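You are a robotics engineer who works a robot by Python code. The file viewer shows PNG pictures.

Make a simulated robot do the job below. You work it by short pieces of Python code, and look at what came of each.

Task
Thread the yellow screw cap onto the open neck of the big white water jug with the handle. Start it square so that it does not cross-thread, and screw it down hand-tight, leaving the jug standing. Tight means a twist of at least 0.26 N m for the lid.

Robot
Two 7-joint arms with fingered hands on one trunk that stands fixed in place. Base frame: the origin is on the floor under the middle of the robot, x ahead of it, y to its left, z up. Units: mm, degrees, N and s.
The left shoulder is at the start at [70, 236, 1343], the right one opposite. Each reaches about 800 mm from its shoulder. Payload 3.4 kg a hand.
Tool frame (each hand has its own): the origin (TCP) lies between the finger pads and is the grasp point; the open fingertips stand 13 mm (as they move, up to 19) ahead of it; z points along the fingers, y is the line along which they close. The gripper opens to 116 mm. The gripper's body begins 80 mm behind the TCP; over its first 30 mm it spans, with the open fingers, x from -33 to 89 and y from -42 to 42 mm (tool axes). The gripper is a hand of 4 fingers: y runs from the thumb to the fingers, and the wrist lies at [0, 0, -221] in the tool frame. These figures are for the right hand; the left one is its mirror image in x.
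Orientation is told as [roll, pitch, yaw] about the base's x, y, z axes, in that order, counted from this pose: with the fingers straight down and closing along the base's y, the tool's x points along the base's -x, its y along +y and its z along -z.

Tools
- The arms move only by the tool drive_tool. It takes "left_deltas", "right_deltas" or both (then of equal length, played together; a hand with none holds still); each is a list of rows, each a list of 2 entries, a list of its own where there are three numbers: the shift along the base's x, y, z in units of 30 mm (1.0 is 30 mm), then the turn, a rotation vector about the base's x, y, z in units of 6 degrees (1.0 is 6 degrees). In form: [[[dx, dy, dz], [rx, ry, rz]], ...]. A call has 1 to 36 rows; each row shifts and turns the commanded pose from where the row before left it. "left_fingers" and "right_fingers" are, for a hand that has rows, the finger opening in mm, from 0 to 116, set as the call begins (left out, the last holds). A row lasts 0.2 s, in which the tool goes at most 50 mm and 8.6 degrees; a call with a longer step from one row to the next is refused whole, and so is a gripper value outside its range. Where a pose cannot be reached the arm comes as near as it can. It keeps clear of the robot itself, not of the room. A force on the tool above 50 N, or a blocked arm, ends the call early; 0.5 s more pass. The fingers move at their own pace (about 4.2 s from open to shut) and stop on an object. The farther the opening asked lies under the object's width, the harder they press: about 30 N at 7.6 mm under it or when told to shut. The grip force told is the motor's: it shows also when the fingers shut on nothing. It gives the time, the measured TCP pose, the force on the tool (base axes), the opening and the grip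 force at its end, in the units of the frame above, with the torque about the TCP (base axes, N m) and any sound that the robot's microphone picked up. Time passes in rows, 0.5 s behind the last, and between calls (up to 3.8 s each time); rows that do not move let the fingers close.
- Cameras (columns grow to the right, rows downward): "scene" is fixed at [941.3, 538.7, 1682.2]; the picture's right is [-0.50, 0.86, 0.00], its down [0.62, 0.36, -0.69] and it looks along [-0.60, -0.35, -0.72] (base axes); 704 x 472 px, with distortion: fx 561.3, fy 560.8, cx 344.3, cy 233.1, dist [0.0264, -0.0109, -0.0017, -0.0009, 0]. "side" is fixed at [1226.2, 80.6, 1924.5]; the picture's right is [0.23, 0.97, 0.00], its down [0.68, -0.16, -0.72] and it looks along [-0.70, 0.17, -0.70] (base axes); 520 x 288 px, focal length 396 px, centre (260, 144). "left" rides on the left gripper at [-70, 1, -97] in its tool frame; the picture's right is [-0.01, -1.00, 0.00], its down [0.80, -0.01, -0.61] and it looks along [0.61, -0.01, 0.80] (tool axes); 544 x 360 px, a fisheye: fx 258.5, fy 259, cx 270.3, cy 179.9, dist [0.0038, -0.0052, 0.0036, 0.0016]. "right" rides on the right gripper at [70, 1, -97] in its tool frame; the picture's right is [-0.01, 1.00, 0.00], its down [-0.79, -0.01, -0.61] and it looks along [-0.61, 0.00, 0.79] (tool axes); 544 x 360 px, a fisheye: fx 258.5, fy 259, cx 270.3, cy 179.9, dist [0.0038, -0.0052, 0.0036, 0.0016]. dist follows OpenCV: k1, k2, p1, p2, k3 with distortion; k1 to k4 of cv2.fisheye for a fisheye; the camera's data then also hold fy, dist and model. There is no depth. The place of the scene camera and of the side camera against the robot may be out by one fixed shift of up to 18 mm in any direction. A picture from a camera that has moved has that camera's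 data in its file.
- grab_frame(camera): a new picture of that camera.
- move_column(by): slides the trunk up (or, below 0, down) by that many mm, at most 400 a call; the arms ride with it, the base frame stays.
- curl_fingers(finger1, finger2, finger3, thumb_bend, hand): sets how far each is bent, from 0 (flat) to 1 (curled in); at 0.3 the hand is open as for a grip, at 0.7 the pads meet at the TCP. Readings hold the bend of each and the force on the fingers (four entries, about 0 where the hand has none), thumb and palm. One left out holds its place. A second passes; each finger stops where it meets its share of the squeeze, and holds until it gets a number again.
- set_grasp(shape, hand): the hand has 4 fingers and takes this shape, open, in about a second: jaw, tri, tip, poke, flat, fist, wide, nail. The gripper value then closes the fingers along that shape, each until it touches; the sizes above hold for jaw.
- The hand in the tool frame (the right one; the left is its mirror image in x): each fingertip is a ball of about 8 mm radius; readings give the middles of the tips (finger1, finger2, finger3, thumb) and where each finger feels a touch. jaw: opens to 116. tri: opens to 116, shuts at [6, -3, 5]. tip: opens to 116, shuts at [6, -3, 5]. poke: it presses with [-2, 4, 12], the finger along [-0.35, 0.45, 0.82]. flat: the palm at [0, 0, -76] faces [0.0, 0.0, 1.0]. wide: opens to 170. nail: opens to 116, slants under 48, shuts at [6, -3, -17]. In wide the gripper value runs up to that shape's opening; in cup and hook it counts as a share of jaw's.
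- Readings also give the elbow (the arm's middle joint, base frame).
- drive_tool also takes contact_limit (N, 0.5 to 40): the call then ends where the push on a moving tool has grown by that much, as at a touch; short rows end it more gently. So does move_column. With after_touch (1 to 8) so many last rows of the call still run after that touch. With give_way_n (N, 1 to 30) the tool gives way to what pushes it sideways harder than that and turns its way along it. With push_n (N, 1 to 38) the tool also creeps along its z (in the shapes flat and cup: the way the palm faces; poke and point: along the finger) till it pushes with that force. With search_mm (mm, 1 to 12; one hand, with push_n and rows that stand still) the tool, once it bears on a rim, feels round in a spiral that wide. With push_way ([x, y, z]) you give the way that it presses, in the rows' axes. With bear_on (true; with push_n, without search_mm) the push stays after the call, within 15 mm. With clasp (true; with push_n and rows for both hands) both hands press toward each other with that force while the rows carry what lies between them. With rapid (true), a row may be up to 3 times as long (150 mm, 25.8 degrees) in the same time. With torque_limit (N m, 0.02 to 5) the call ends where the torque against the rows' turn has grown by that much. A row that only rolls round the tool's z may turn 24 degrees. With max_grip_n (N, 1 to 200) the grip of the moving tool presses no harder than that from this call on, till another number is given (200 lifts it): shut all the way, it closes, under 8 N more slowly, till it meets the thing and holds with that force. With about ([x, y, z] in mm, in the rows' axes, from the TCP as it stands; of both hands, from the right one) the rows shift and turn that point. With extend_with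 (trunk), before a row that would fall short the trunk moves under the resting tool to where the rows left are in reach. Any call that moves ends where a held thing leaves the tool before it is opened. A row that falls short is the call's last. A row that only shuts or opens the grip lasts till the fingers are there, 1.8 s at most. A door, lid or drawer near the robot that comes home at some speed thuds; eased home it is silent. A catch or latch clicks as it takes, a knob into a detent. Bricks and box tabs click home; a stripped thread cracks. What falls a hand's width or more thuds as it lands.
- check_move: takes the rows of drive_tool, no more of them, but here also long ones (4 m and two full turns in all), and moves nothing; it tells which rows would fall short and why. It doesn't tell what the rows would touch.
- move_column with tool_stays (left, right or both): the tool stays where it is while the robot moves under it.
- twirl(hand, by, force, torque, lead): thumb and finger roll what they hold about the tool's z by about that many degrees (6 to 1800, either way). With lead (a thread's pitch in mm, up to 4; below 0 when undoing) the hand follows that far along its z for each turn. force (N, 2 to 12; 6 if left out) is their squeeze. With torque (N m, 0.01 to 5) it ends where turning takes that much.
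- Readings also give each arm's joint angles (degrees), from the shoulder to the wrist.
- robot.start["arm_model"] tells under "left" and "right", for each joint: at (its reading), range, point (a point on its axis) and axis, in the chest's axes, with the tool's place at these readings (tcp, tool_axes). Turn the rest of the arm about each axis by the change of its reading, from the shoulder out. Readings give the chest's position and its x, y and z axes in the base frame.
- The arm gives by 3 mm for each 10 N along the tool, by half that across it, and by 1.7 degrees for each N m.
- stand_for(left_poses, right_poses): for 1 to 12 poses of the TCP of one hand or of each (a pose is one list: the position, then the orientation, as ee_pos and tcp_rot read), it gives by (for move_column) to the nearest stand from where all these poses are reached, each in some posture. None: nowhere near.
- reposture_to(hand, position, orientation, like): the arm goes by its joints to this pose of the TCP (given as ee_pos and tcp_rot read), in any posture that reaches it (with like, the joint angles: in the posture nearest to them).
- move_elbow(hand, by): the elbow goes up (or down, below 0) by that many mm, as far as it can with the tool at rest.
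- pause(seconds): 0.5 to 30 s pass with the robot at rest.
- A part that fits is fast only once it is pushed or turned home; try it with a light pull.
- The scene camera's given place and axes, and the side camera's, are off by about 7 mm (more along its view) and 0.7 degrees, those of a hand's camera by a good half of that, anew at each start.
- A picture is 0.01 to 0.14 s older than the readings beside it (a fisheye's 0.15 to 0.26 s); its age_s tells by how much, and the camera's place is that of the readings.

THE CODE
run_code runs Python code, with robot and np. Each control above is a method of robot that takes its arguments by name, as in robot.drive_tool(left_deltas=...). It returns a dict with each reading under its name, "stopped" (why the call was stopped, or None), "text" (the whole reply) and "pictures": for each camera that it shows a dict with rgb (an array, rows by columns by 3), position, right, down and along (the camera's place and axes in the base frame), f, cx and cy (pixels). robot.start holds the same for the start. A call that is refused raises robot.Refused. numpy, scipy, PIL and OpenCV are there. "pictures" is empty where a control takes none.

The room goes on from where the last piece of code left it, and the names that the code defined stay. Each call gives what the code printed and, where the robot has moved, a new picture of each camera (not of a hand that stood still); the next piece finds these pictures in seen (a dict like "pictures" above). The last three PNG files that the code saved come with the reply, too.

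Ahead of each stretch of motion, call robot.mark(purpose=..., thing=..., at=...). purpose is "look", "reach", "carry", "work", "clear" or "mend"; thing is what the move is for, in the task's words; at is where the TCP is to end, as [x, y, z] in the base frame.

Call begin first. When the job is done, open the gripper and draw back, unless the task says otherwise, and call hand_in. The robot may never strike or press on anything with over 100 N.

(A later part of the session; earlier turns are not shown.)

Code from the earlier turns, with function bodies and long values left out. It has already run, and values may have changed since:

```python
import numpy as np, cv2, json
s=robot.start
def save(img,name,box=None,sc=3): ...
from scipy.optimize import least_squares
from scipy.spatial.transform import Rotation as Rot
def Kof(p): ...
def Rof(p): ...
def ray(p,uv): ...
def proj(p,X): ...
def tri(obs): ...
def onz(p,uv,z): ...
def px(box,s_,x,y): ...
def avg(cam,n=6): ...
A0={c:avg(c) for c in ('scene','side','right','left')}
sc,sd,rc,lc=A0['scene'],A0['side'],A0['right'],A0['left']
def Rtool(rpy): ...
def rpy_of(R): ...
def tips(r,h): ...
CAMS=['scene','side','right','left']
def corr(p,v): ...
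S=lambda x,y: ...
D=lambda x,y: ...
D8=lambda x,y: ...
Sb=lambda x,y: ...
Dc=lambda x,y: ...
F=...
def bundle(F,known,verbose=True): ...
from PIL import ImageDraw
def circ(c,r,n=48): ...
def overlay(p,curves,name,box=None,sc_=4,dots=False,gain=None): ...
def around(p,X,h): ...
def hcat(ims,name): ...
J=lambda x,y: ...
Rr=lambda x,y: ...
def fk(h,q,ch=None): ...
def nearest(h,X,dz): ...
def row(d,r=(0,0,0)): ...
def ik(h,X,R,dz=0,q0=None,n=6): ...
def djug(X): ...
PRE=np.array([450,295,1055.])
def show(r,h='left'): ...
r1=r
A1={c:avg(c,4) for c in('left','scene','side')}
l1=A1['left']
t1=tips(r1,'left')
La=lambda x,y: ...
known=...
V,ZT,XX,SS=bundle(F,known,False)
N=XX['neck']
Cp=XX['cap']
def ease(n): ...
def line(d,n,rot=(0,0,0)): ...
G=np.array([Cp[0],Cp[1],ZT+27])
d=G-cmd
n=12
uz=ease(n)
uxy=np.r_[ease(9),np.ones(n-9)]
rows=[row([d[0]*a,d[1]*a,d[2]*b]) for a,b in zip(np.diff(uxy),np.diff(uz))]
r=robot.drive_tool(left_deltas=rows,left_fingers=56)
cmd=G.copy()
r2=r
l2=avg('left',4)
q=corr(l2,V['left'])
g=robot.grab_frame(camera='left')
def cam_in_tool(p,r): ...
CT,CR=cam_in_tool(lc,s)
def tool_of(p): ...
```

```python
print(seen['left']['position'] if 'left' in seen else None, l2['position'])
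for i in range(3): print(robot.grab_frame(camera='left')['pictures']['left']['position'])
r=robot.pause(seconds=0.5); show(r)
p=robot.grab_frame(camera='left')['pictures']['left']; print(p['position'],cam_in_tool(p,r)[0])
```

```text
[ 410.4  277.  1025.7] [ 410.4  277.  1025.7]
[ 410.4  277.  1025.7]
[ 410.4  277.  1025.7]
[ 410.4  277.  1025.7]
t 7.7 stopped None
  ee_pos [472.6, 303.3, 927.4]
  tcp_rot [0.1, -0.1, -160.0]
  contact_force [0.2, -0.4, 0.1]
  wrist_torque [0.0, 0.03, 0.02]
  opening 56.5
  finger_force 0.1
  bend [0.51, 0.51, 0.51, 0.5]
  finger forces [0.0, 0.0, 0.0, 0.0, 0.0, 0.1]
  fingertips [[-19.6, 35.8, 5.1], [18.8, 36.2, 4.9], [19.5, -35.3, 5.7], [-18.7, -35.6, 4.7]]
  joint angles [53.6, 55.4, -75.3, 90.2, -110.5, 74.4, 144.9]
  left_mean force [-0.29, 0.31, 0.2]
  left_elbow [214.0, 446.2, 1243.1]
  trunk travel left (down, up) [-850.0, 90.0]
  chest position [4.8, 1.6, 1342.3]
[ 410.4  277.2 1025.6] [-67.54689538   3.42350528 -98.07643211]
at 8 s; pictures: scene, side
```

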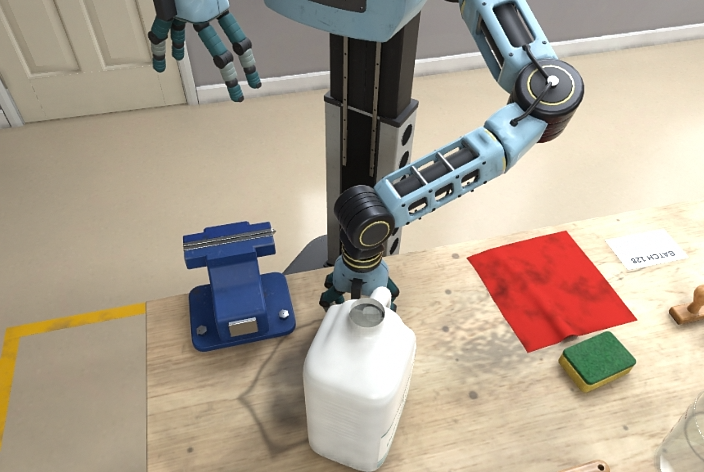

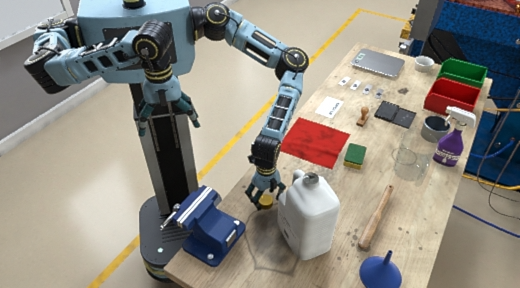

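```python
d=np.array([0.7,1.0,-11.2])
robot.mark(purpose='reach',thing='yellow screw cap',at=(cmd+d).tolist())
r=robot.drive_tool(left_deltas=line(d,3),contact_limit=5); cmd=cmd+d; show(r)
if r['stopped'] is None:
    l3=robot.grab_frame(camera='left')['pictures']['left']; r3=r
    r=robot.drive_tool(left_deltas=[row([0,0,0])]*7,left_fingers=0,max_grip_n=30); show(r)
```

```text
t 9.0 stopped None
  ee_pos [473.4, 303.7, 916.6]
  tcp_rot [0.1, -0.1, -160.0]
  contact_force [-0.1, 0.1, -0.2]
  wrist_torque [-0.02, -0.02, 0.01]
  opening 56.5
  finger_force 0.0
  bend [0.51, 0.51, 0.51, 0.5]
  finger forces [0.1, 0.0, 0.0, 0.1, 0.0, 0.1]
  fingertips [[-19.6, 35.8, 5.1], [18.8, 36.2, 4.9], [19.5, -35.3, 5.7], [-18.7, -35.6, 4.7]]
  joint angles [52.6, 54.6, -75.6, 88.6, -111.1, 73.0, 144.4]
  left_elbow [218.1, 441.0, 1237.2]
  left joints allow a turn about the tool's z of [320.0, -30.0]
  trunk travel left (down, up) [-850.0, 90.0]
  chest position [4.8, 1.6, 1342.3]
t 11.7 stopped None
  ee_pos [473.3, 303.7, 916.4]
  tcp_rot [0.1, -0.1, -160.0]
  contact_force [0.6, 0.1, 0.9]
  wrist_torque [0.0, -0.02, 0.02]
  opening 29.3
  finger_force 30.1
  bend [0.61, 0.61, 0.62, 0.6]
  finger forces [29.8, 28.7, 26.6, 0.0, 26.1, 0.1]
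  fingertips [[-18.8, 21.3, 4.2], [18.7, 21.6, 4.3], [18.2, -21.9, 3.9], [-20.0, -19.8, 2.9]]
  joint angles [52.6, 54.6, -75.6, 88.6, -111.1, 73.0, 144.5]
  left_mean force [-0.18, 0.02, 0.16]
  left_touch [[-16.2, 16.4, 4.4], [16.9, 18.0, 4.1], [16.4, -16.6, 4.0], [-16.9, -15.0, 2.9]]
  left_elbow [218.1, 441.0, 1237.2]
  left joints allow a turn about the tool's z of [320.0, -30.0]
  trunk travel left (down, up) [-850.0, 90.0]
  chest position [4.8, 1.6, 1342.3]
at 12 s; pictures: scene, left, side
```

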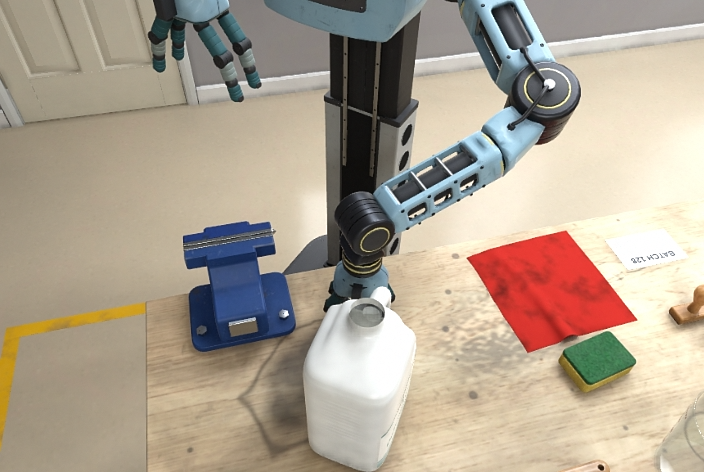

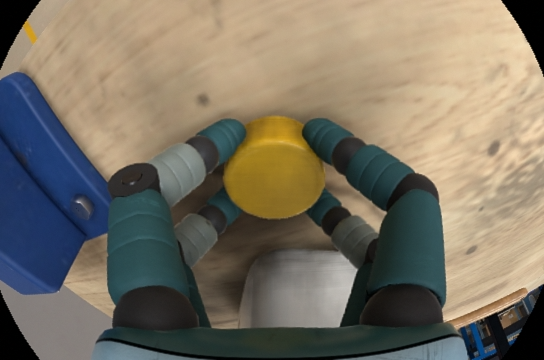

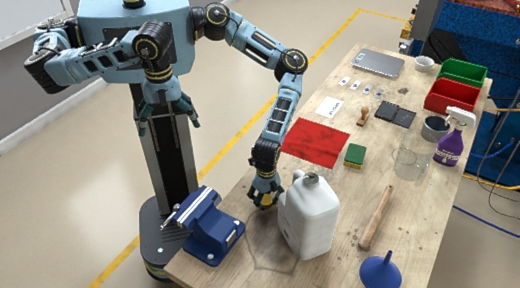

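```python
r4=r; l4=avg('left',4)
hcat([overlay(p,[],None,(205,100,345,235),6) for p in(l3,l4)],'a.png')
```

```text
at 12 s; pictures: a.png
```

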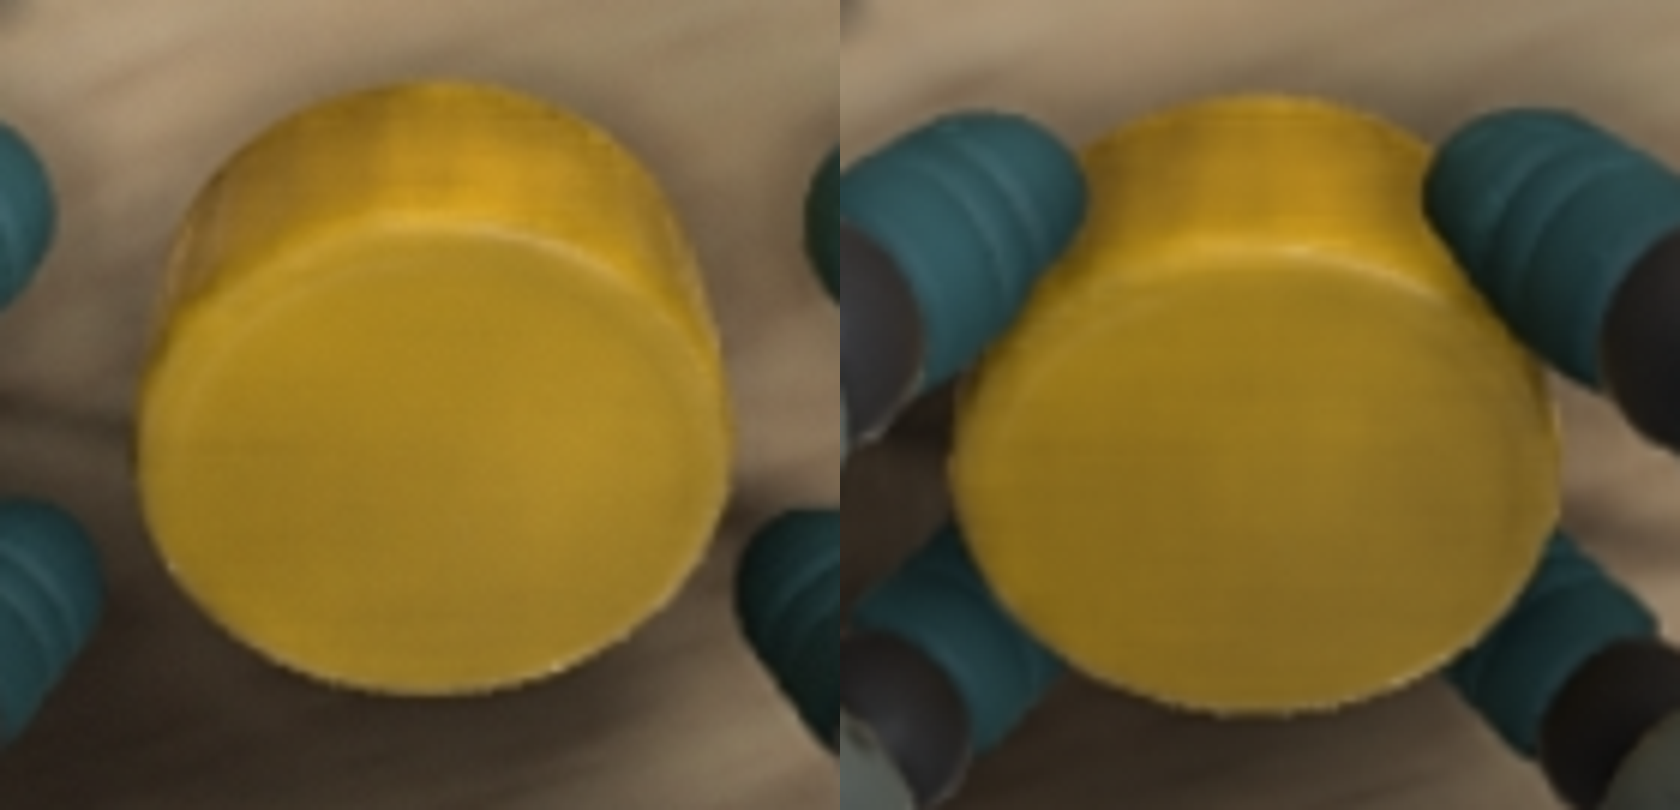

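```python
H=np.array([N[0],N[1],1190.])
B=np.array([cmd,[466,300,1205],[480,308,1228],H])
t=np.linspace(0,1,400)[:,None]
cur=(1-t)**3*B[0]+3*t*(1-t)**2*B[1]+3*t*t*(1-t)*B[2]+t**3*B[3]
sl=np.r_[0,np.cumsum(np.linalg.norm(np.diff(cur,axis=0),axis=1))]
n=20; u=ease(n); W=np.array([np.interp(u*sl[-1],sl,cur[:,i]) for i in range(3)]).T
yw=200+45*np.r_[np.zeros(5),ease(n-5)]
HP2=np.array([[x,y,14] for x in(-28,28) for y in(-32,32)]+[[x,y,-40] for x in(-33,33) for y in(-62,62)]+[[-95,y,-80] for y in(-18,18)]+[[50*np.cos(a),50*np.sin(a),z] for a in np.arange(0,6.28,.5) for z in(-80,-150,-221)])
cl=[djug(w+HP2@Rtool([0,0,y]).T).min().round(0) for w,y in zip(W,yw)]; print(cl)
rows=[row(a,[0,0,b]) for a,b in zip(np.diff(W,axis=0),np.diff(yw))]
ck=robot.check_move(left_deltas=rows)['text']; print(ck)
if min(cl)>8 and ck.startswith('every row'):
    robot.mark(purpose='carry',thing='yellow screw cap',at=[N[0],N[1],1165])
    r=robot.drive_tool(left_deltas=rows); cmd=H.copy(); show(r); r5=r
```

```text
[np.float64(13.0), np.float64(13.0), np.float64(13.0), np.float64(14.0), np.float64(14.0), np.float64(15.0), np.float64(15.0), np.float64(15.0), np.float64(15.0), np.float64(22.0), np.float64(26.0), np.float64(17.0), np.float64(11.0), np.float64(29.0), np.float64(34.0), np.float64(33.0), np.float64(29.0), np.float64(26.0), np.float64(23.0), np.float64(21.0), np.float64(20.0)]
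every row is in reach
left fingertips at the last pose, as now bent (base frame): [[623.0, 360.0, 1186.0], [640.0, 394.0, 1186.0], [601.0, 412.0, 1186.0], [587.0, 376.0, 1187.0]]
t 17.2 stopped None
  ee_pos [613.8, 385.8, 1191.9]
  tcp_rot [0.2, 0.0, -115.0]
  contact_force [-0.2, 0.4, -0.1]
  wrist_torque [0.0, 0.0, 0.0]
  opening 28.9
  finger_force 29.8
  bend [0.61, 0.61, 0.62, 0.61]
  finger forces [29.5, 29.1, 29.2, 0.0, 27.6, 0.0]
  fingertips [[-18.8, 21.3, 4.2], [19.2, 20.4, 4.0], [18.2, -21.9, 3.9], [-19.0, -18.7, 4.4]]
  joint angles [89.1, 34.5, -66.4, 39.4, -108.7, 103.5, 157.4]
  left_touch [[-16.6, 17.4, 4.4], [16.1, 18.0, 3.8], [15.9, -17.1, 3.6], [-16.1, -15.5, 4.2]]
  left_elbow [309.7, 370.4, 1352.4]
  left joints allow a turn about the tool's z of [330.0, -10.0]
  trunk travel left (down, up) [-850.0, 90.0]
  chest position [4.9, 2.8, 1343.6]
at 17 s; pictures: scene, left, side
```

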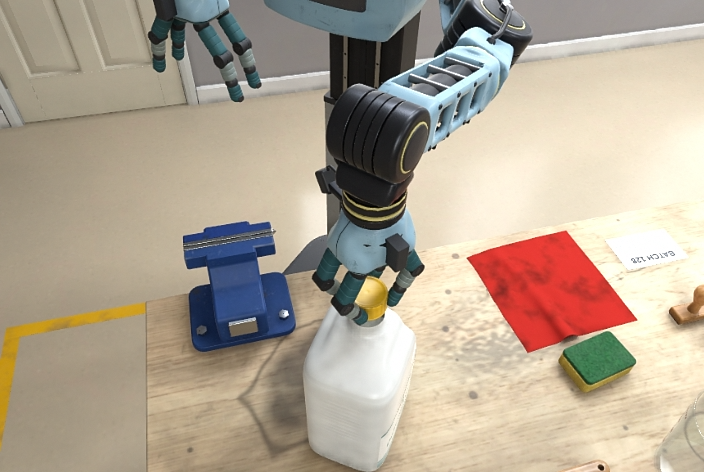

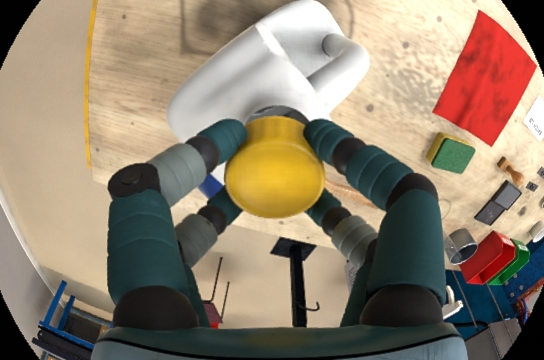

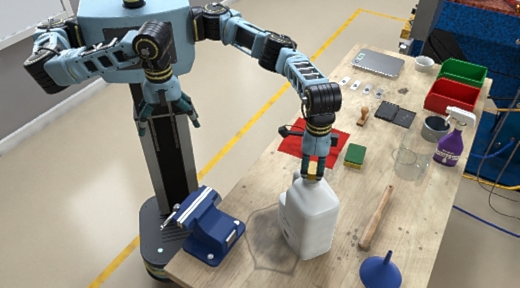

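```python
A5={c:avg(c,6) for c in CAMS}; C5={c:corr(A5[c],V[c]) for c in CAMS}
print(cam_in_tool(A5['left'],r5)[0],cam_in_tool(l4,r4)[0],A5['right']['position'],A5['right']['along'],r5['right_ee_pos'])
T=np.array(r5['left_ee_pos'])
cv=[circ(N,20.5,37),circ(T+[0,0,-13],23.5,37),circ(T+[0,0,7],23.5,37),tips(r5,'left')]
M=(T+N)/2
hcat([overlay(C5['scene'],cv,None,around(C5['scene'],M,40),10,True),overlay(C5['side'],cv,None,around(C5['side'],M,20),20,True)],'a.png')
hcat([overlay(C5['right'],cv,None,around(C5['right'],M,28),14,True),overlay(C5['left'],cv,None,(205,90,345,230),6,True)],'b.png')
hcat([overlay(p,[],None,(205,100,345,235),6) for p in(l4,A5['left'])],'c.png')
```

```text
[-70.93630524   1.30703595 -96.59602609] [-69.33109087   1.60232174 -97.57649514] [ 402.7   54.6 1390.5] [ 0.6046 -0.0064 -0.7965] [472.2, 54.9, 1293.0]
at 17 s; pictures: a.png, b.png, c.png
```

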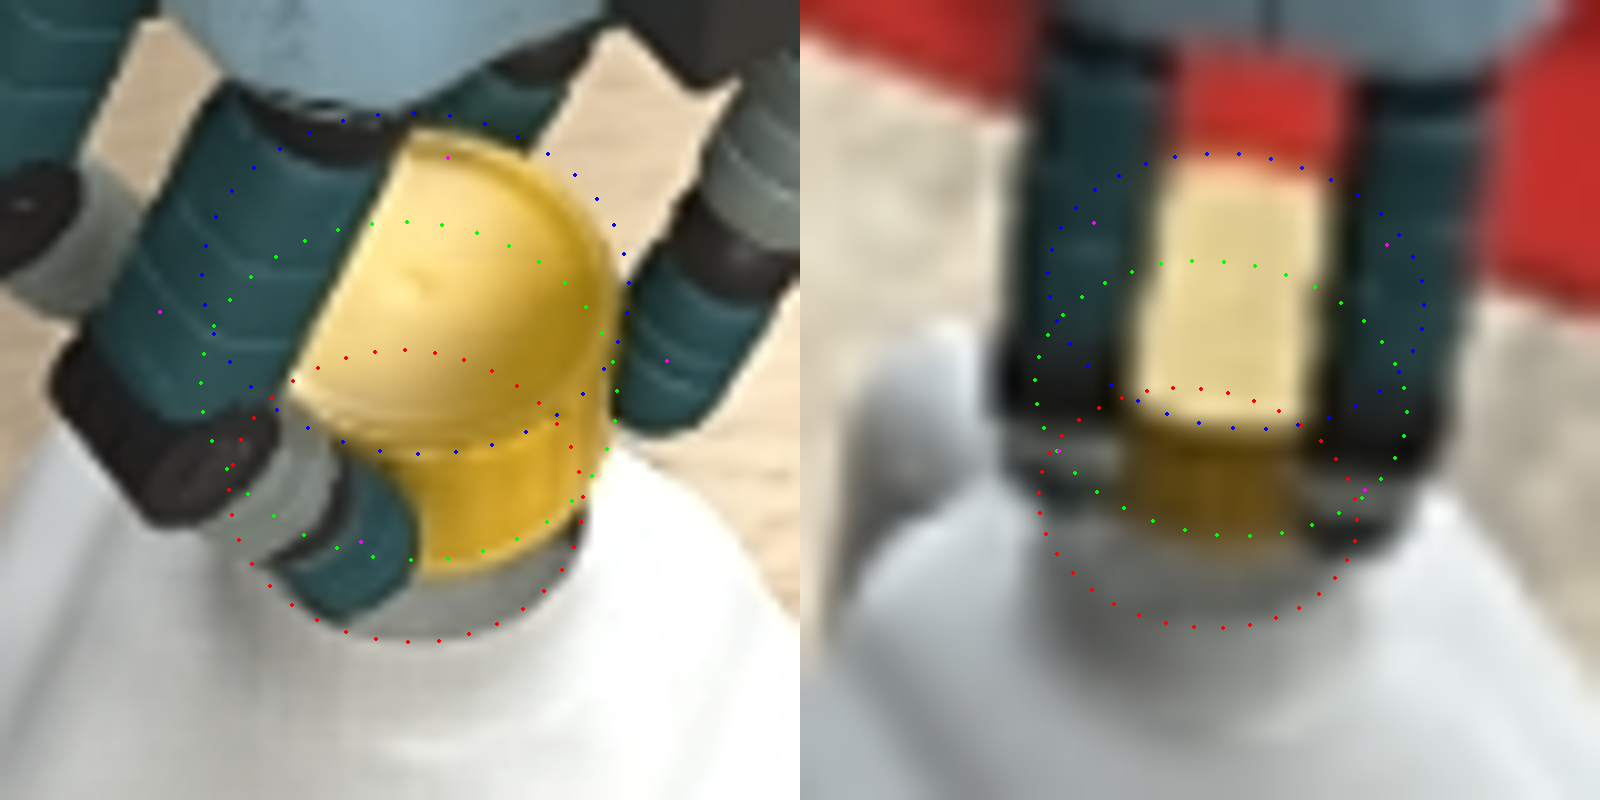

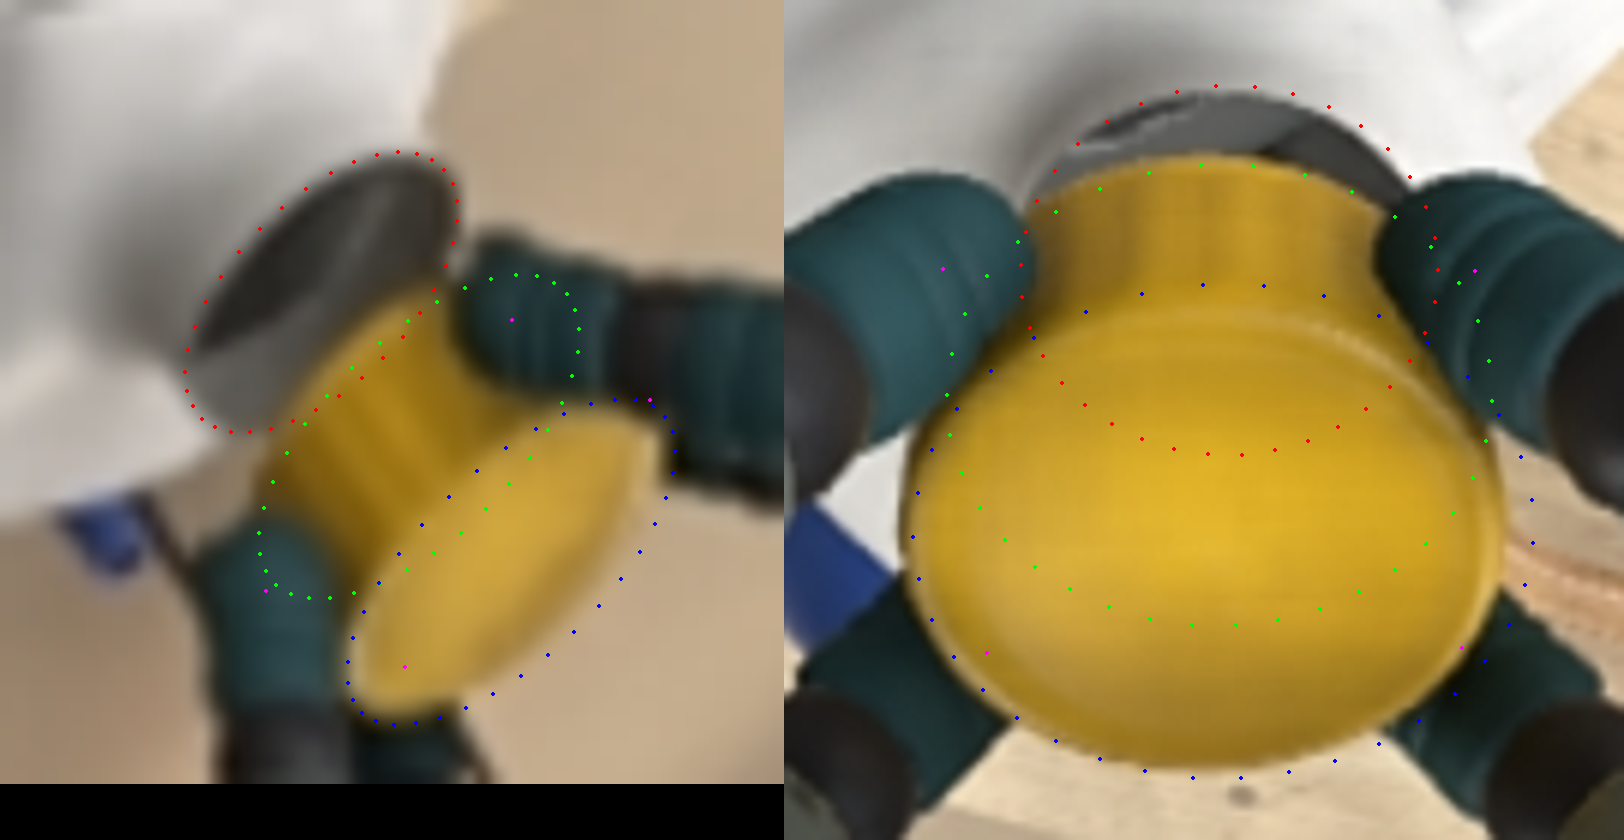

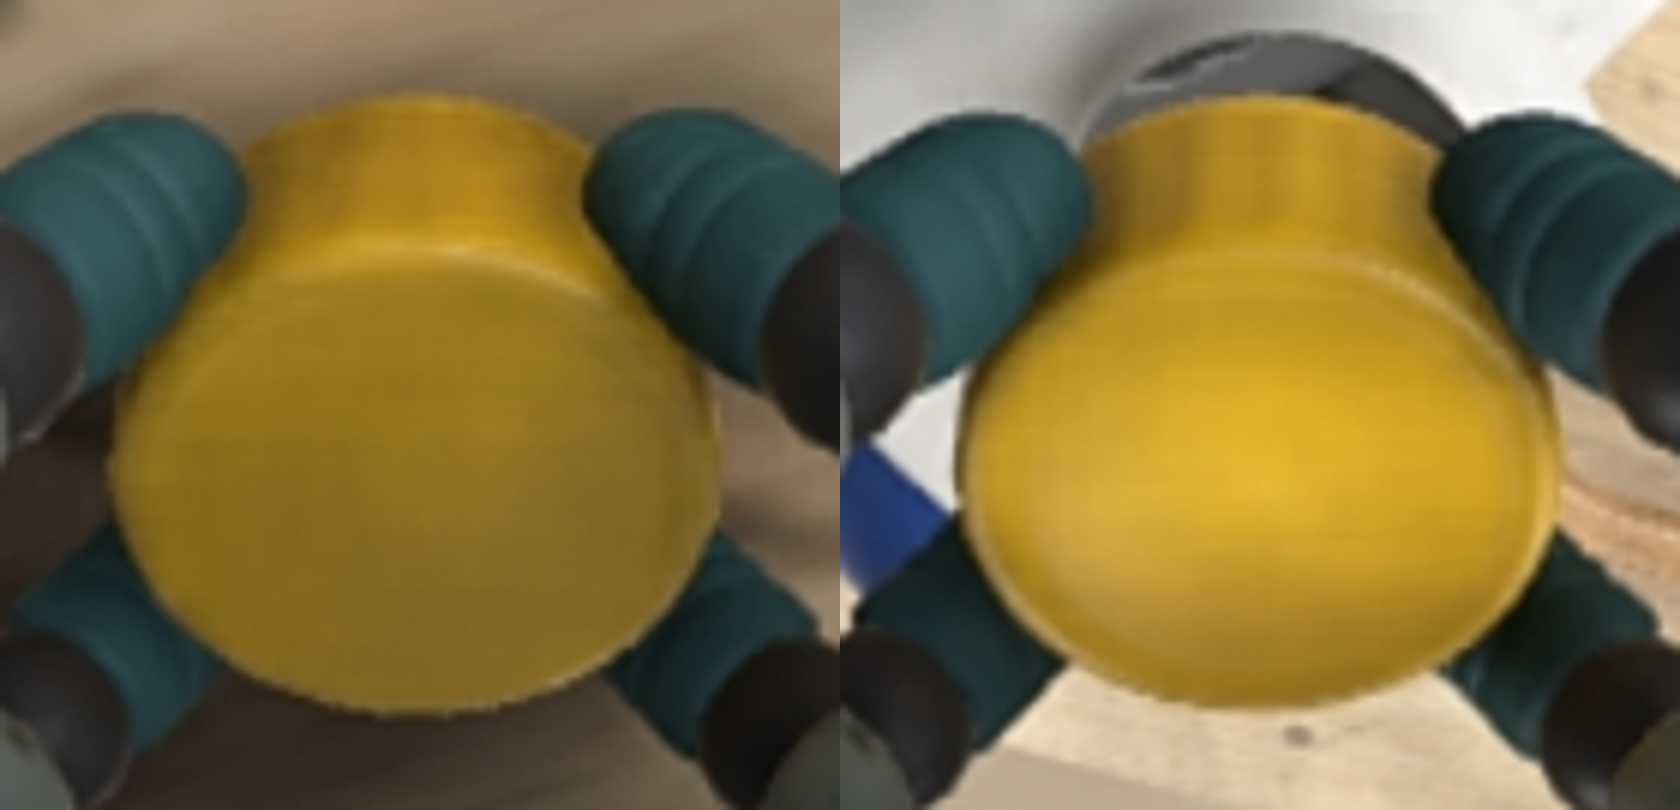

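```python
from scipy.ndimage import map_coordinates,gaussian_filter1d
from scipy.spatial import ConvexHull
def cap_pts(c,tilt,Rb=23.5,Rt=23.5,Hh=20.5,fil=2.0,n=120):
    t=np.linspace(0,2*np.pi,n,endpoint=False); prof=[(Rb,0)]+[(Rt-fil+fil*np.cos(a),Hh-fil+fil*np.sin(a)) for a in np.linspace(0,np.pi/2,5)]
    P=np.concatenate([np.c_[r_*np.cos(t),r_*np.sin(t),np.full(n,z)] for r_,z in prof])
    return np.array(c)+Rot.from_rotvec(np.radians([tilt[0],tilt[1],0])).apply(P)
def hull(p,P): uv=proj(p,P); h=ConvexHull(uv); return uv[h.vertices],h.equations
def sdist(eq,pts): return (pts@eq[:,:2].T+eq[:,2]).max(1)
def edges(p,P,rng=3.5,step=1.5,test=None):
    v,_=hull(p,P); v=np.r_[v,v[:1]]; sl=np.r_[0,np.cumsum(np.linalg.norm(np.diff(v,axis=0),axis=1))]
    ss=np.arange(0,sl[-1],step); Q=np.c_[np.interp(ss,sl,v[:,0]),np.interp(ss,sl,v[:,1])]
    tg=np.roll(Q,-1,0)-np.roll(Q,1,0); nr=np.c_[tg[:,1],-tg[:,0]]; nr/=np.linalg.norm(nr,axis=1)[:,None]
    if np.mean(np.sum(nr*(Q-Q.mean(0)),1))<0: nr=-nr
    o=np.arange(-rng-2.5,rng+2.51,.1); img=p['rgb'].astype(float); out=[]
    XY=Q[:,None]+o[None,:,None]*nr[:,None]
    Pr=np.stack([map_coordinates(img[...,k],[XY[...,1],XY[...,0]],order=3) for k in range(3)],-1)
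    Gd=np.linalg.norm(gaussian_filter1d(Pr,5,axis=1,order=1),axis=2)*10
    for i in range(len(Q)):
        j=25+np.argmax(Gd[i,25:-25])
        if j in(25,len(o)-26) or Gd[i,j]<8: continue
        if test is None or test(Pr[i,j-18],Pr[i,j+20]): out.append(XY[i,j])
    return np.array(out)
yel=lambda c:(c[0]-c[2])/(c[0]+1e-6)
def captest(a,b): return a[0]>a[1] and yel(a)>0.36 and yel(a)-yel(b)>0.15 and not (b[1]>b[0]+6 or b.max()<35)
def necktest(a,b): return abs(yel(a))<0.22 and b.mean()>a.mean()+12 and not(a[1]>a[0]+8) and yel(b)<0.36 and b.mean()>110
Cl1,Cl2,Cl3=[corr(p,V['left']) for p in(l1,l2,l3)]
def fit_trans(p,c0,tilt=(0,0),it=3,rngs=(7,3,2.5)):
    c=np.array(c0,float)
    for k in range(it):
        E=edges(p,cap_pts(c,tilt),rngs[k],test=captest)
        c=least_squares(lambda x:np.r_[sdist(hull(p,cap_pts(x,tilt))[1],E),(x-c0)/3],c,loss='soft_l1',f_scale=.5,diff_step=1e-5).x
    return c,E
cb=np.array([Cp[0],Cp[1],ZT]); ED={}
for k,p in(('l1',Cl1),('l2',Cl2),('l3',Cl3)):
    c,ED[k]=fit_trans(p,cb,rngs=(7,3,2.5) if k!='l1' else (3,2,2)); print(k,c.round(1),len(ED[k]))
for k in CAMS:
    c,ED[k]=fit_trans(C5[k],T+[0,0,-14.5],rngs=(6,3,3) if k=='left' else (2.5,2,2)); print(k,c.round(1),len(ED[k]))
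C={c:corr(A0[c],V[c]) for c in CAMS}
EN={k:edges(p,circ(N,20.5,90),2.2,1,necktest) for k,p in(('scene',C['scene']),('side',C['side']),('right',C5['right']),('left',C5['left']))}
def drawpts(p,Es,box,sc_):
    im=overlay(p,[],None,box,sc_);d=ImageDraw.Draw(im)
    for E,col in zip(Es,('red','lime')):
        for u in (np.array(E).reshape(-1,2)+.5-np.array([int(box[0]),int(box[1])]))*sc_: d.ellipse([u[0]-1.5,u[1]-1.5,u[0]+1.5,u[1]+1.5],fill=col)
    return im
hcat([drawpts(Cl1,[ED['l1']],(240,75,310,145),8),drawpts(Cl2,[ED['l2']],(205,90,345,230),4),drawpts(Cl3,[ED['l3']],(205,90,345,230),4)],'a.png')
hcat([drawpts(C5['left'],[ED['left'],EN['left']],(205,90,345,230),4.2)]+[drawpts(C5[k],[ED[k],EN[k]],around(C5[k],M,h),300/h) for k,h in(('scene',35),('right',26))],'b.png')
hcat([drawpts(C5['side'],[ED['side'],EN['side']],around(C5['side'],M,18),16),drawpts(C['side'],[[],EN['side']],around(C5['side'],M,18),16),drawpts(C['scene'],[[],EN['scene']],around(C5['scene'],M,35),8)],'c.png')
```

```text
l1 [474.3 303.  901.6] 104
l2 [476.2 302.5 902.4] 189
l3 [474.  302.9 903.3] 204
scene [ 614.6  386.  1176.7] 28
side [ 613.6  385.3 1177.4] 7
right [ 614.3  384.4 1177.1] 31
left [ 614.9  384.2 1179.7] 115
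at 17 s; pictures: a.png, b.png, c.png
```

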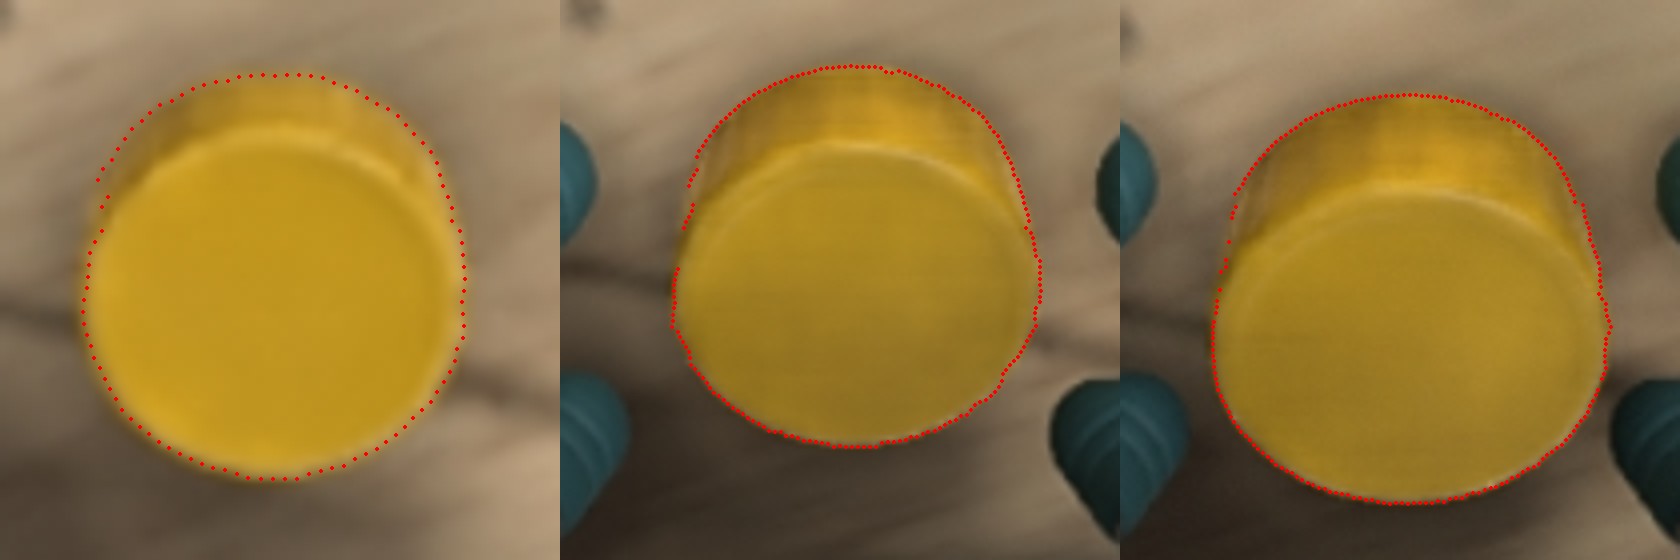

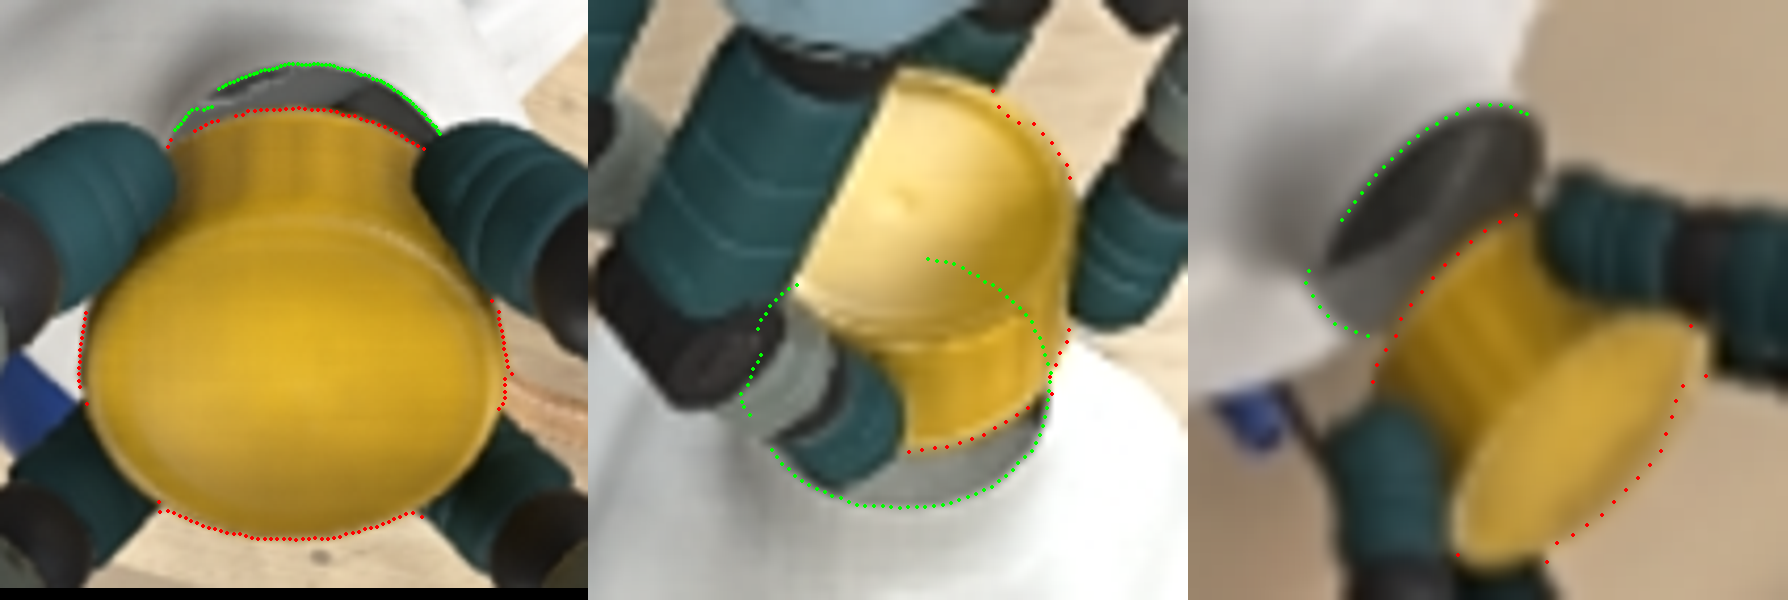

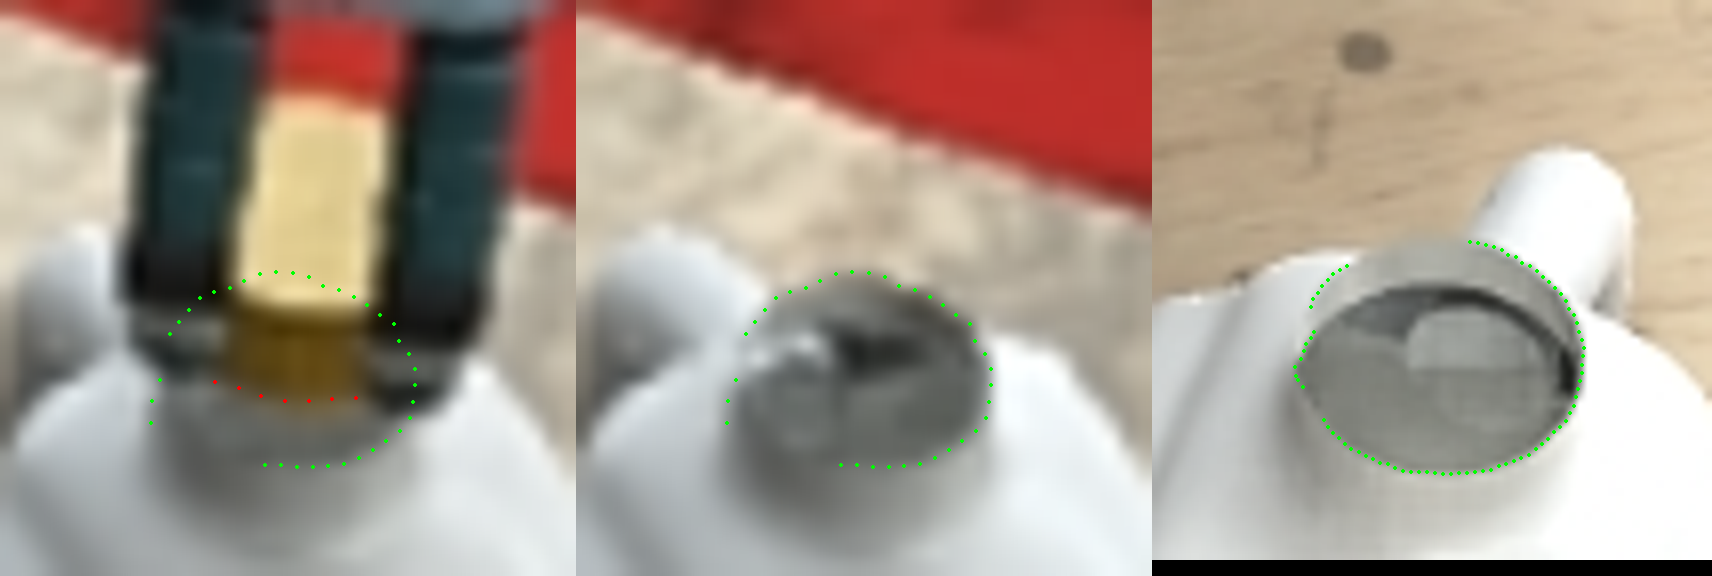

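```python
def ring(c,tilt,r_,z,n=120):
    t=np.linspace(0,2*np.pi,n,endpoint=False)
    return np.array(c)+Rot.from_rotvec(np.radians([tilt[0],tilt[1],0])).apply(np.c_[r_*np.cos(t),r_*np.sin(t),np.full(n,z)])
c0=np.array([614.4,385,1177.2])
toptest=lambda a,b: yel(a)>0.3 and yel(b)>0.45 and a.mean()>b.mean()+12
ET={k:edges(C5[k],ring(c0,(0,0),23,20),2,1.2,toptest) for k in('scene','side','right')}
captest2=lambda a,b: a[0]>a[1] and yel(a)>0.36 and (yel(a)-yel(b)>0.15)
ED2=dict(ED)
for k,c in(('scene',c0),('right',c0),('left',[614.9,384.2,1179.7])): ED2[k]=edges(C5[k],cap_pts(c,(0,0)),1.6,1.2,captest2)
print({k:len(v) for k,v in ET.items()})
def jfit(ED,useT=True):
    def res(x,show=False):
        sh=x[:4]; c=c0+x[4:7]; tl_=x[7:9]; n_=N+x[9:12]; rn=x[12]; r=[(sh-[23.5,23.5,20.5,2])/[1,1,1.5,1]]
        for i,(k,p) in enumerate((('l1',Cl1),('l2',Cl2),('l3',Cl3))):
            o=x[13+3*i:16+3*i]; r+=[o/1.5, sdist(hull(p,cap_pts(cb+o,(0,0),*sh))[1],ED[k])/0.6]
        for i,k in enumerate(CAMS):
            o=x[22+3*i:25+3*i]; p=C5[k]
            e1=sdist(hull(p,cap_pts(c+o,tl_,*sh))[1],ED[k]); e2=sdist(hull(p,circ(n_+o,rn,120))[1],EN[k])
            r+=[o/1.5,e1/0.5,e2/0.5]
            if useT and k in ET and len(ET[k]): r.append(sdist(hull(p,ring(c+o,tl_,sh[1]-.3*sh[3],sh[2]-.3*sh[3]))[1],ET[k])/0.8)
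            if show: print(k,o.round(1),np.median(abs(e1)).round(2),np.median(abs(e2)).round(2))
        return np.concatenate(r)
    x0=np.zeros(34);x0[:4]=[23.5,23.5,20.5,2];x0[12]=20.5
    def jac(x):
        f=res(x); return np.array([(res(x+np.eye(34)[i]*.02)-f)/.02 for i in range(34)]).T
    o=least_squares(res,x0,jac,loss='cauchy',f_scale=1.2,max_nfev=40); x=o.x; res(x,True)
    cov=np.linalg.inv(o.jac.T@o.jac); Mx=np.zeros((3,34));Mx[:,4:7]=np.eye(3);Mx[:,9:12]=-np.eye(3)
    print('shape',x[:4].round(2),'rn',x[12].round(2),'cap',(c0+x[4:7]).round(1),'neck',(N+x[9:12]).round(1))
    print('cap-neck',(c0+x[4:7]-N-x[9:12]).round(2),'+-',np.sqrt(np.diag(Mx@cov@Mx.T)).round(2),'tilt',x[7:9].round(2),'+-',np.sqrt(np.diag(cov))[7:9].round(2))
    return x
xa=jfit(ED,False);xb=jfit(ED);xc=jfit(ED2)
c=c0+xc[4:7];sh=xc[:4]
def cvs(i):
    o=xc[22+3*i:25+3*i]; return [circ(N+xc[9:12]+o,xc[12],37),ring(c+o,xc[7:9],sh[0],0,36),ring(c+o,xc[7:9],sh[1]-.3*sh[3],sh[2]-.3*sh[3],36)]
hcat([overlay(C5['scene'],cvs(0),None,around(C5['scene'],M,36),10,True),overlay(C5['right'],cvs(2),None,around(C5['right'],M,26),14,True)],'a.png')
o=xc[19:22]
hcat([overlay(C5['left'],cvs(3),None,(205,90,345,230),6,True),overlay(Cl3,[[cb],ring(cb+o,(0,0),sh[0],0,36),ring(cb+o,(0,0),sh[1]-.3*sh[3],sh[2]-.3*sh[3],36)],None,(205,90,345,230),6,True)],'b.png')
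```

```text
{'scene': 5, 'side': 13, 'right': 16}
scene [-0.1  0.7 -0.1] 0.1 0.1
side [-0.1 -0.  -0.1] 0.45 0.16
right [-0.1  0.1 -0.8] 0.24 0.16
left [ 0.3 -0.8  2.2] 0.18 0.1
shape [23.72 22.98 21.85  2.24] rn 20.72 cap [ 614.7  384.9 1177.1] neck [ 612.6  385.6 1157.1]
cap-neck [ 2.06 -0.78 19.98] +- [0.15 0.16 0.28] tilt [-1.92  0.36] +- [0.72 0.53]
scene [-0.1  0.6 -0.1] 0.08 0.1
side [-0.1 -0.1  0. ] 0.38 0.15
right [-0.   0.2 -1.1] 0.22 0.16
left [ 0.2 -0.9  2. ] 0.19 0.11
shape [23.73 22.96 21.53  1.8 ] rn 20.71 cap [ 614.8  385.  1177.3] neck [ 612.6  385.7 1157.2]
cap-neck [ 2.11 -0.68 20.01] +- [0.14 0.14 0.27] tilt [-1.44  0.11] +- [0.52 0.44]
scene [-0.1  0.5 -0.1] 0.16 0.11
side [-0.2 -0.1 -0. ] 0.38 0.15
right [ 0.   0.3 -1.1] 0.18 0.16
left [ 0.3 -0.8  1.8] 0.18 0.11
shape [23.67 22.95 21.67  1.88] rn 20.74 cap [ 614.6  385.1 1177.2] neck [ 612.6  385.7 1157.2]
cap-neck [ 1.95 -0.61 20.01] +- [0.11 0.12 0.24] tilt [-0.87  0.54] +- [0.42 0.36]
at 17 s; pictures: a.png, b.png
```

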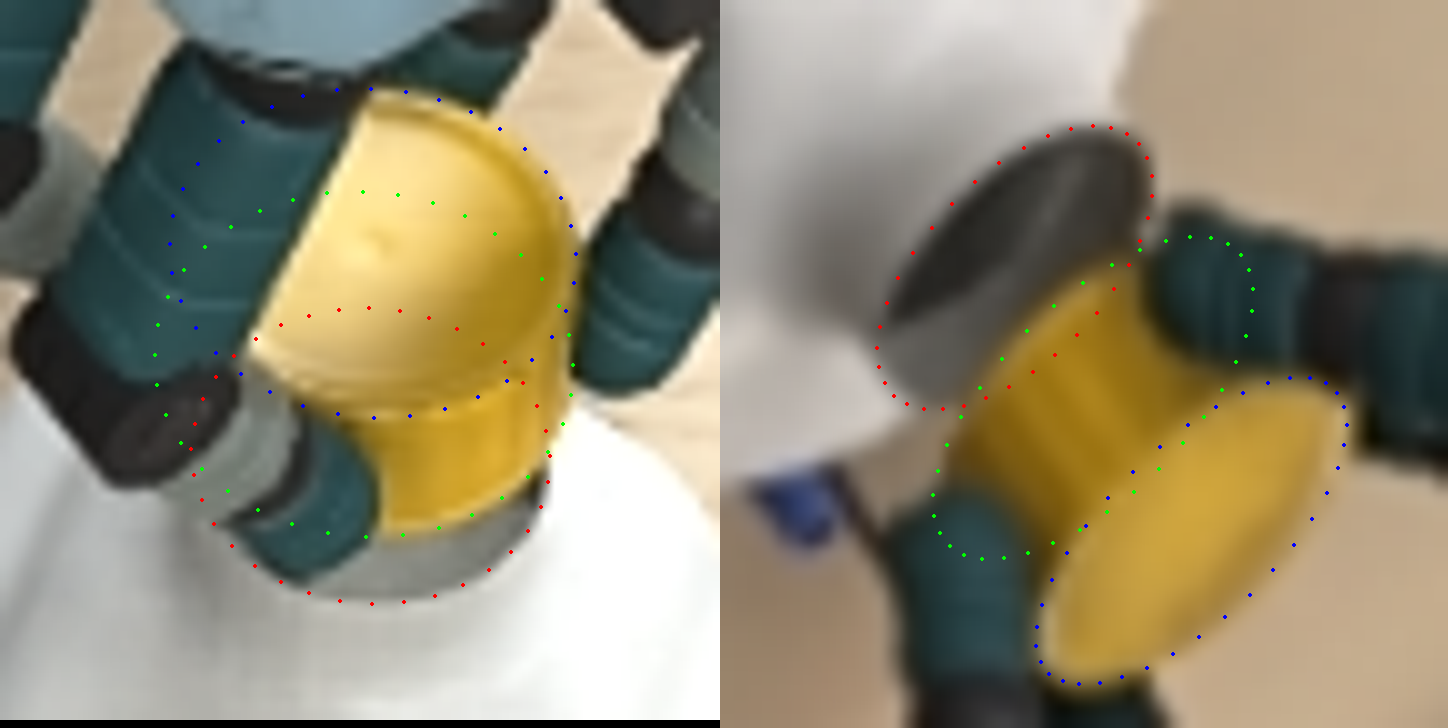

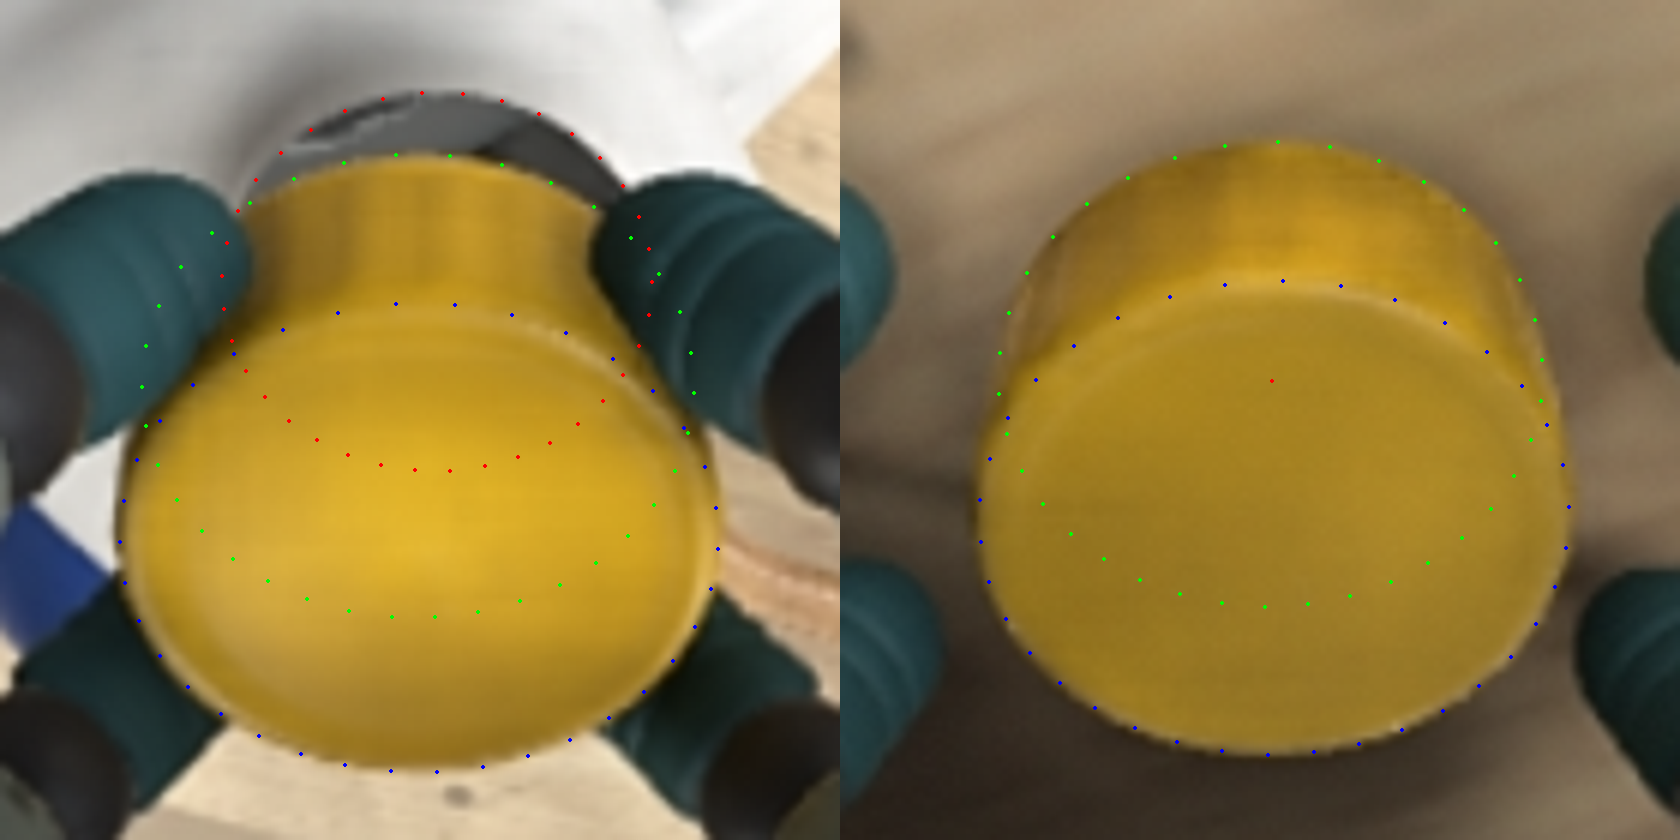

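```python
robot.mark(purpose='carry',thing='yellow screw cap',at=[611.7,386.2,1165])
r=robot.drive_tool(left_deltas=line([-1.8,0.7,-16.5],5,[1.3,-0.4,0]),about=[0,0,-14.7]); show(r); r6=r
SH=xc[:4]; NK=N+xc[9:12]; RN=xc[12]; OFF={k:xc[22+3*i:25+3*i] for i,k in enumerate(CAMS)}
def capfit(r,dz=-14.7,name='a.png'):
    A={k:corr(avg(k,5),V[k]) for k in CAMS}
    c=np.array(r['left_ee_pos'])+[0.9,-0.5,dz]; x=np.r_[c,0,0]
    for rg in(2.2,1.6):
        E={k:edges(A[k],cap_pts(x[:3]+OFF[k],x[3:],*SH),rg,1.0,captest2) for k in('scene','side','right')}
        Et={k:edges(A[k],ring(x[:3]+OFF[k],x[3:],SH[1]-.3*SH[3],SH[2]-.3*SH[3]),rg,1.2,toptest) for k in E}
        def res(x):
            o=[(x[:3]-c)/5,x[3:]/3]
            for k in E:
                if len(E[k]): o.append(sdist(hull(A[k],cap_pts(x[:3]+OFF[k],x[3:],*SH))[1],E[k])/.5)
                if len(Et[k]): o.append(sdist(hull(A[k],ring(x[:3]+OFF[k],x[3:],SH[1]-.3*SH[3],SH[2]-.3*SH[3]))[1],Et[k])/.8)
            return np.concatenate(o)
        def jac(x):
            f=res(x); return np.array([(res(x+np.eye(5)[i]*.02)-f)/.02 for i in range(5)]).T
        x=least_squares(res,x,jac,loss='cauchy',f_scale=1.2).x
    print('cap-neck',(x[:3]-NK).round(2),'tilt',x[3:].round(2),{k:len(E[k]) for k in E})
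    cv=lambda k:[circ(NK+OFF[k],RN,37),ring(x[:3]+OFF[k],x[3:],SH[0],0,36),ring(x[:3]+OFF[k],x[3:],SH[1]-.3*SH[3],SH[2]-.3*SH[3],36)]
    hcat([overlay(A[k],cv(k),None,around(A[k],NK,h),280/h,True) for k,h in(('scene',40),('right',28),('side',20))],name)
    return x,A
x6,A6=capfit(r6)
```

```text
t 18.9 stopped None
  ee_pos [611.0, 386.4, 1174.2]
  tcp_rot [0.0, 1.3, -115.0]
  contact_force [-0.2, -0.8, 0.2]
  wrist_torque [0.0, 0.02, 0.03]
  opening 28.9
  finger_force 30.4
  bend [0.61, 0.61, 0.62, 0.61]
  finger forces [29.5, 31.5, 30.8, 0.1, 31.3, 0.0]
  fingertips [[-18.8, 21.3, 4.2], [18.9, 22.0, 3.8], [18.2, -21.9, 3.9], [-19.0, -20.3, 4.1]]
  joint angles [86.3, 37.1, -66.5, 45.0, -108.7, 102.0, 160.0]
  left_touch [[-15.6, 17.8, 3.4], [15.0, 17.3, 4.7], [15.8, -17.1, 4.7], [-15.8, -15.9, 3.8]]
  left_elbow [304.8, 380.5, 1339.2]
  left joints allow a turn about the tool's z of [330.0, -10.0]
  trunk travel left (down, up) [-850.0, 90.0]
  chest position [5.1, 2.8, 1343.6]
cap-neck [-0.69  0.23  2.53] tilt [ 0.81 -0.91] {'scene': 67, 'side': 12, 'right': 53}
at 19 s; pictures: scene, left, side, a.png
```

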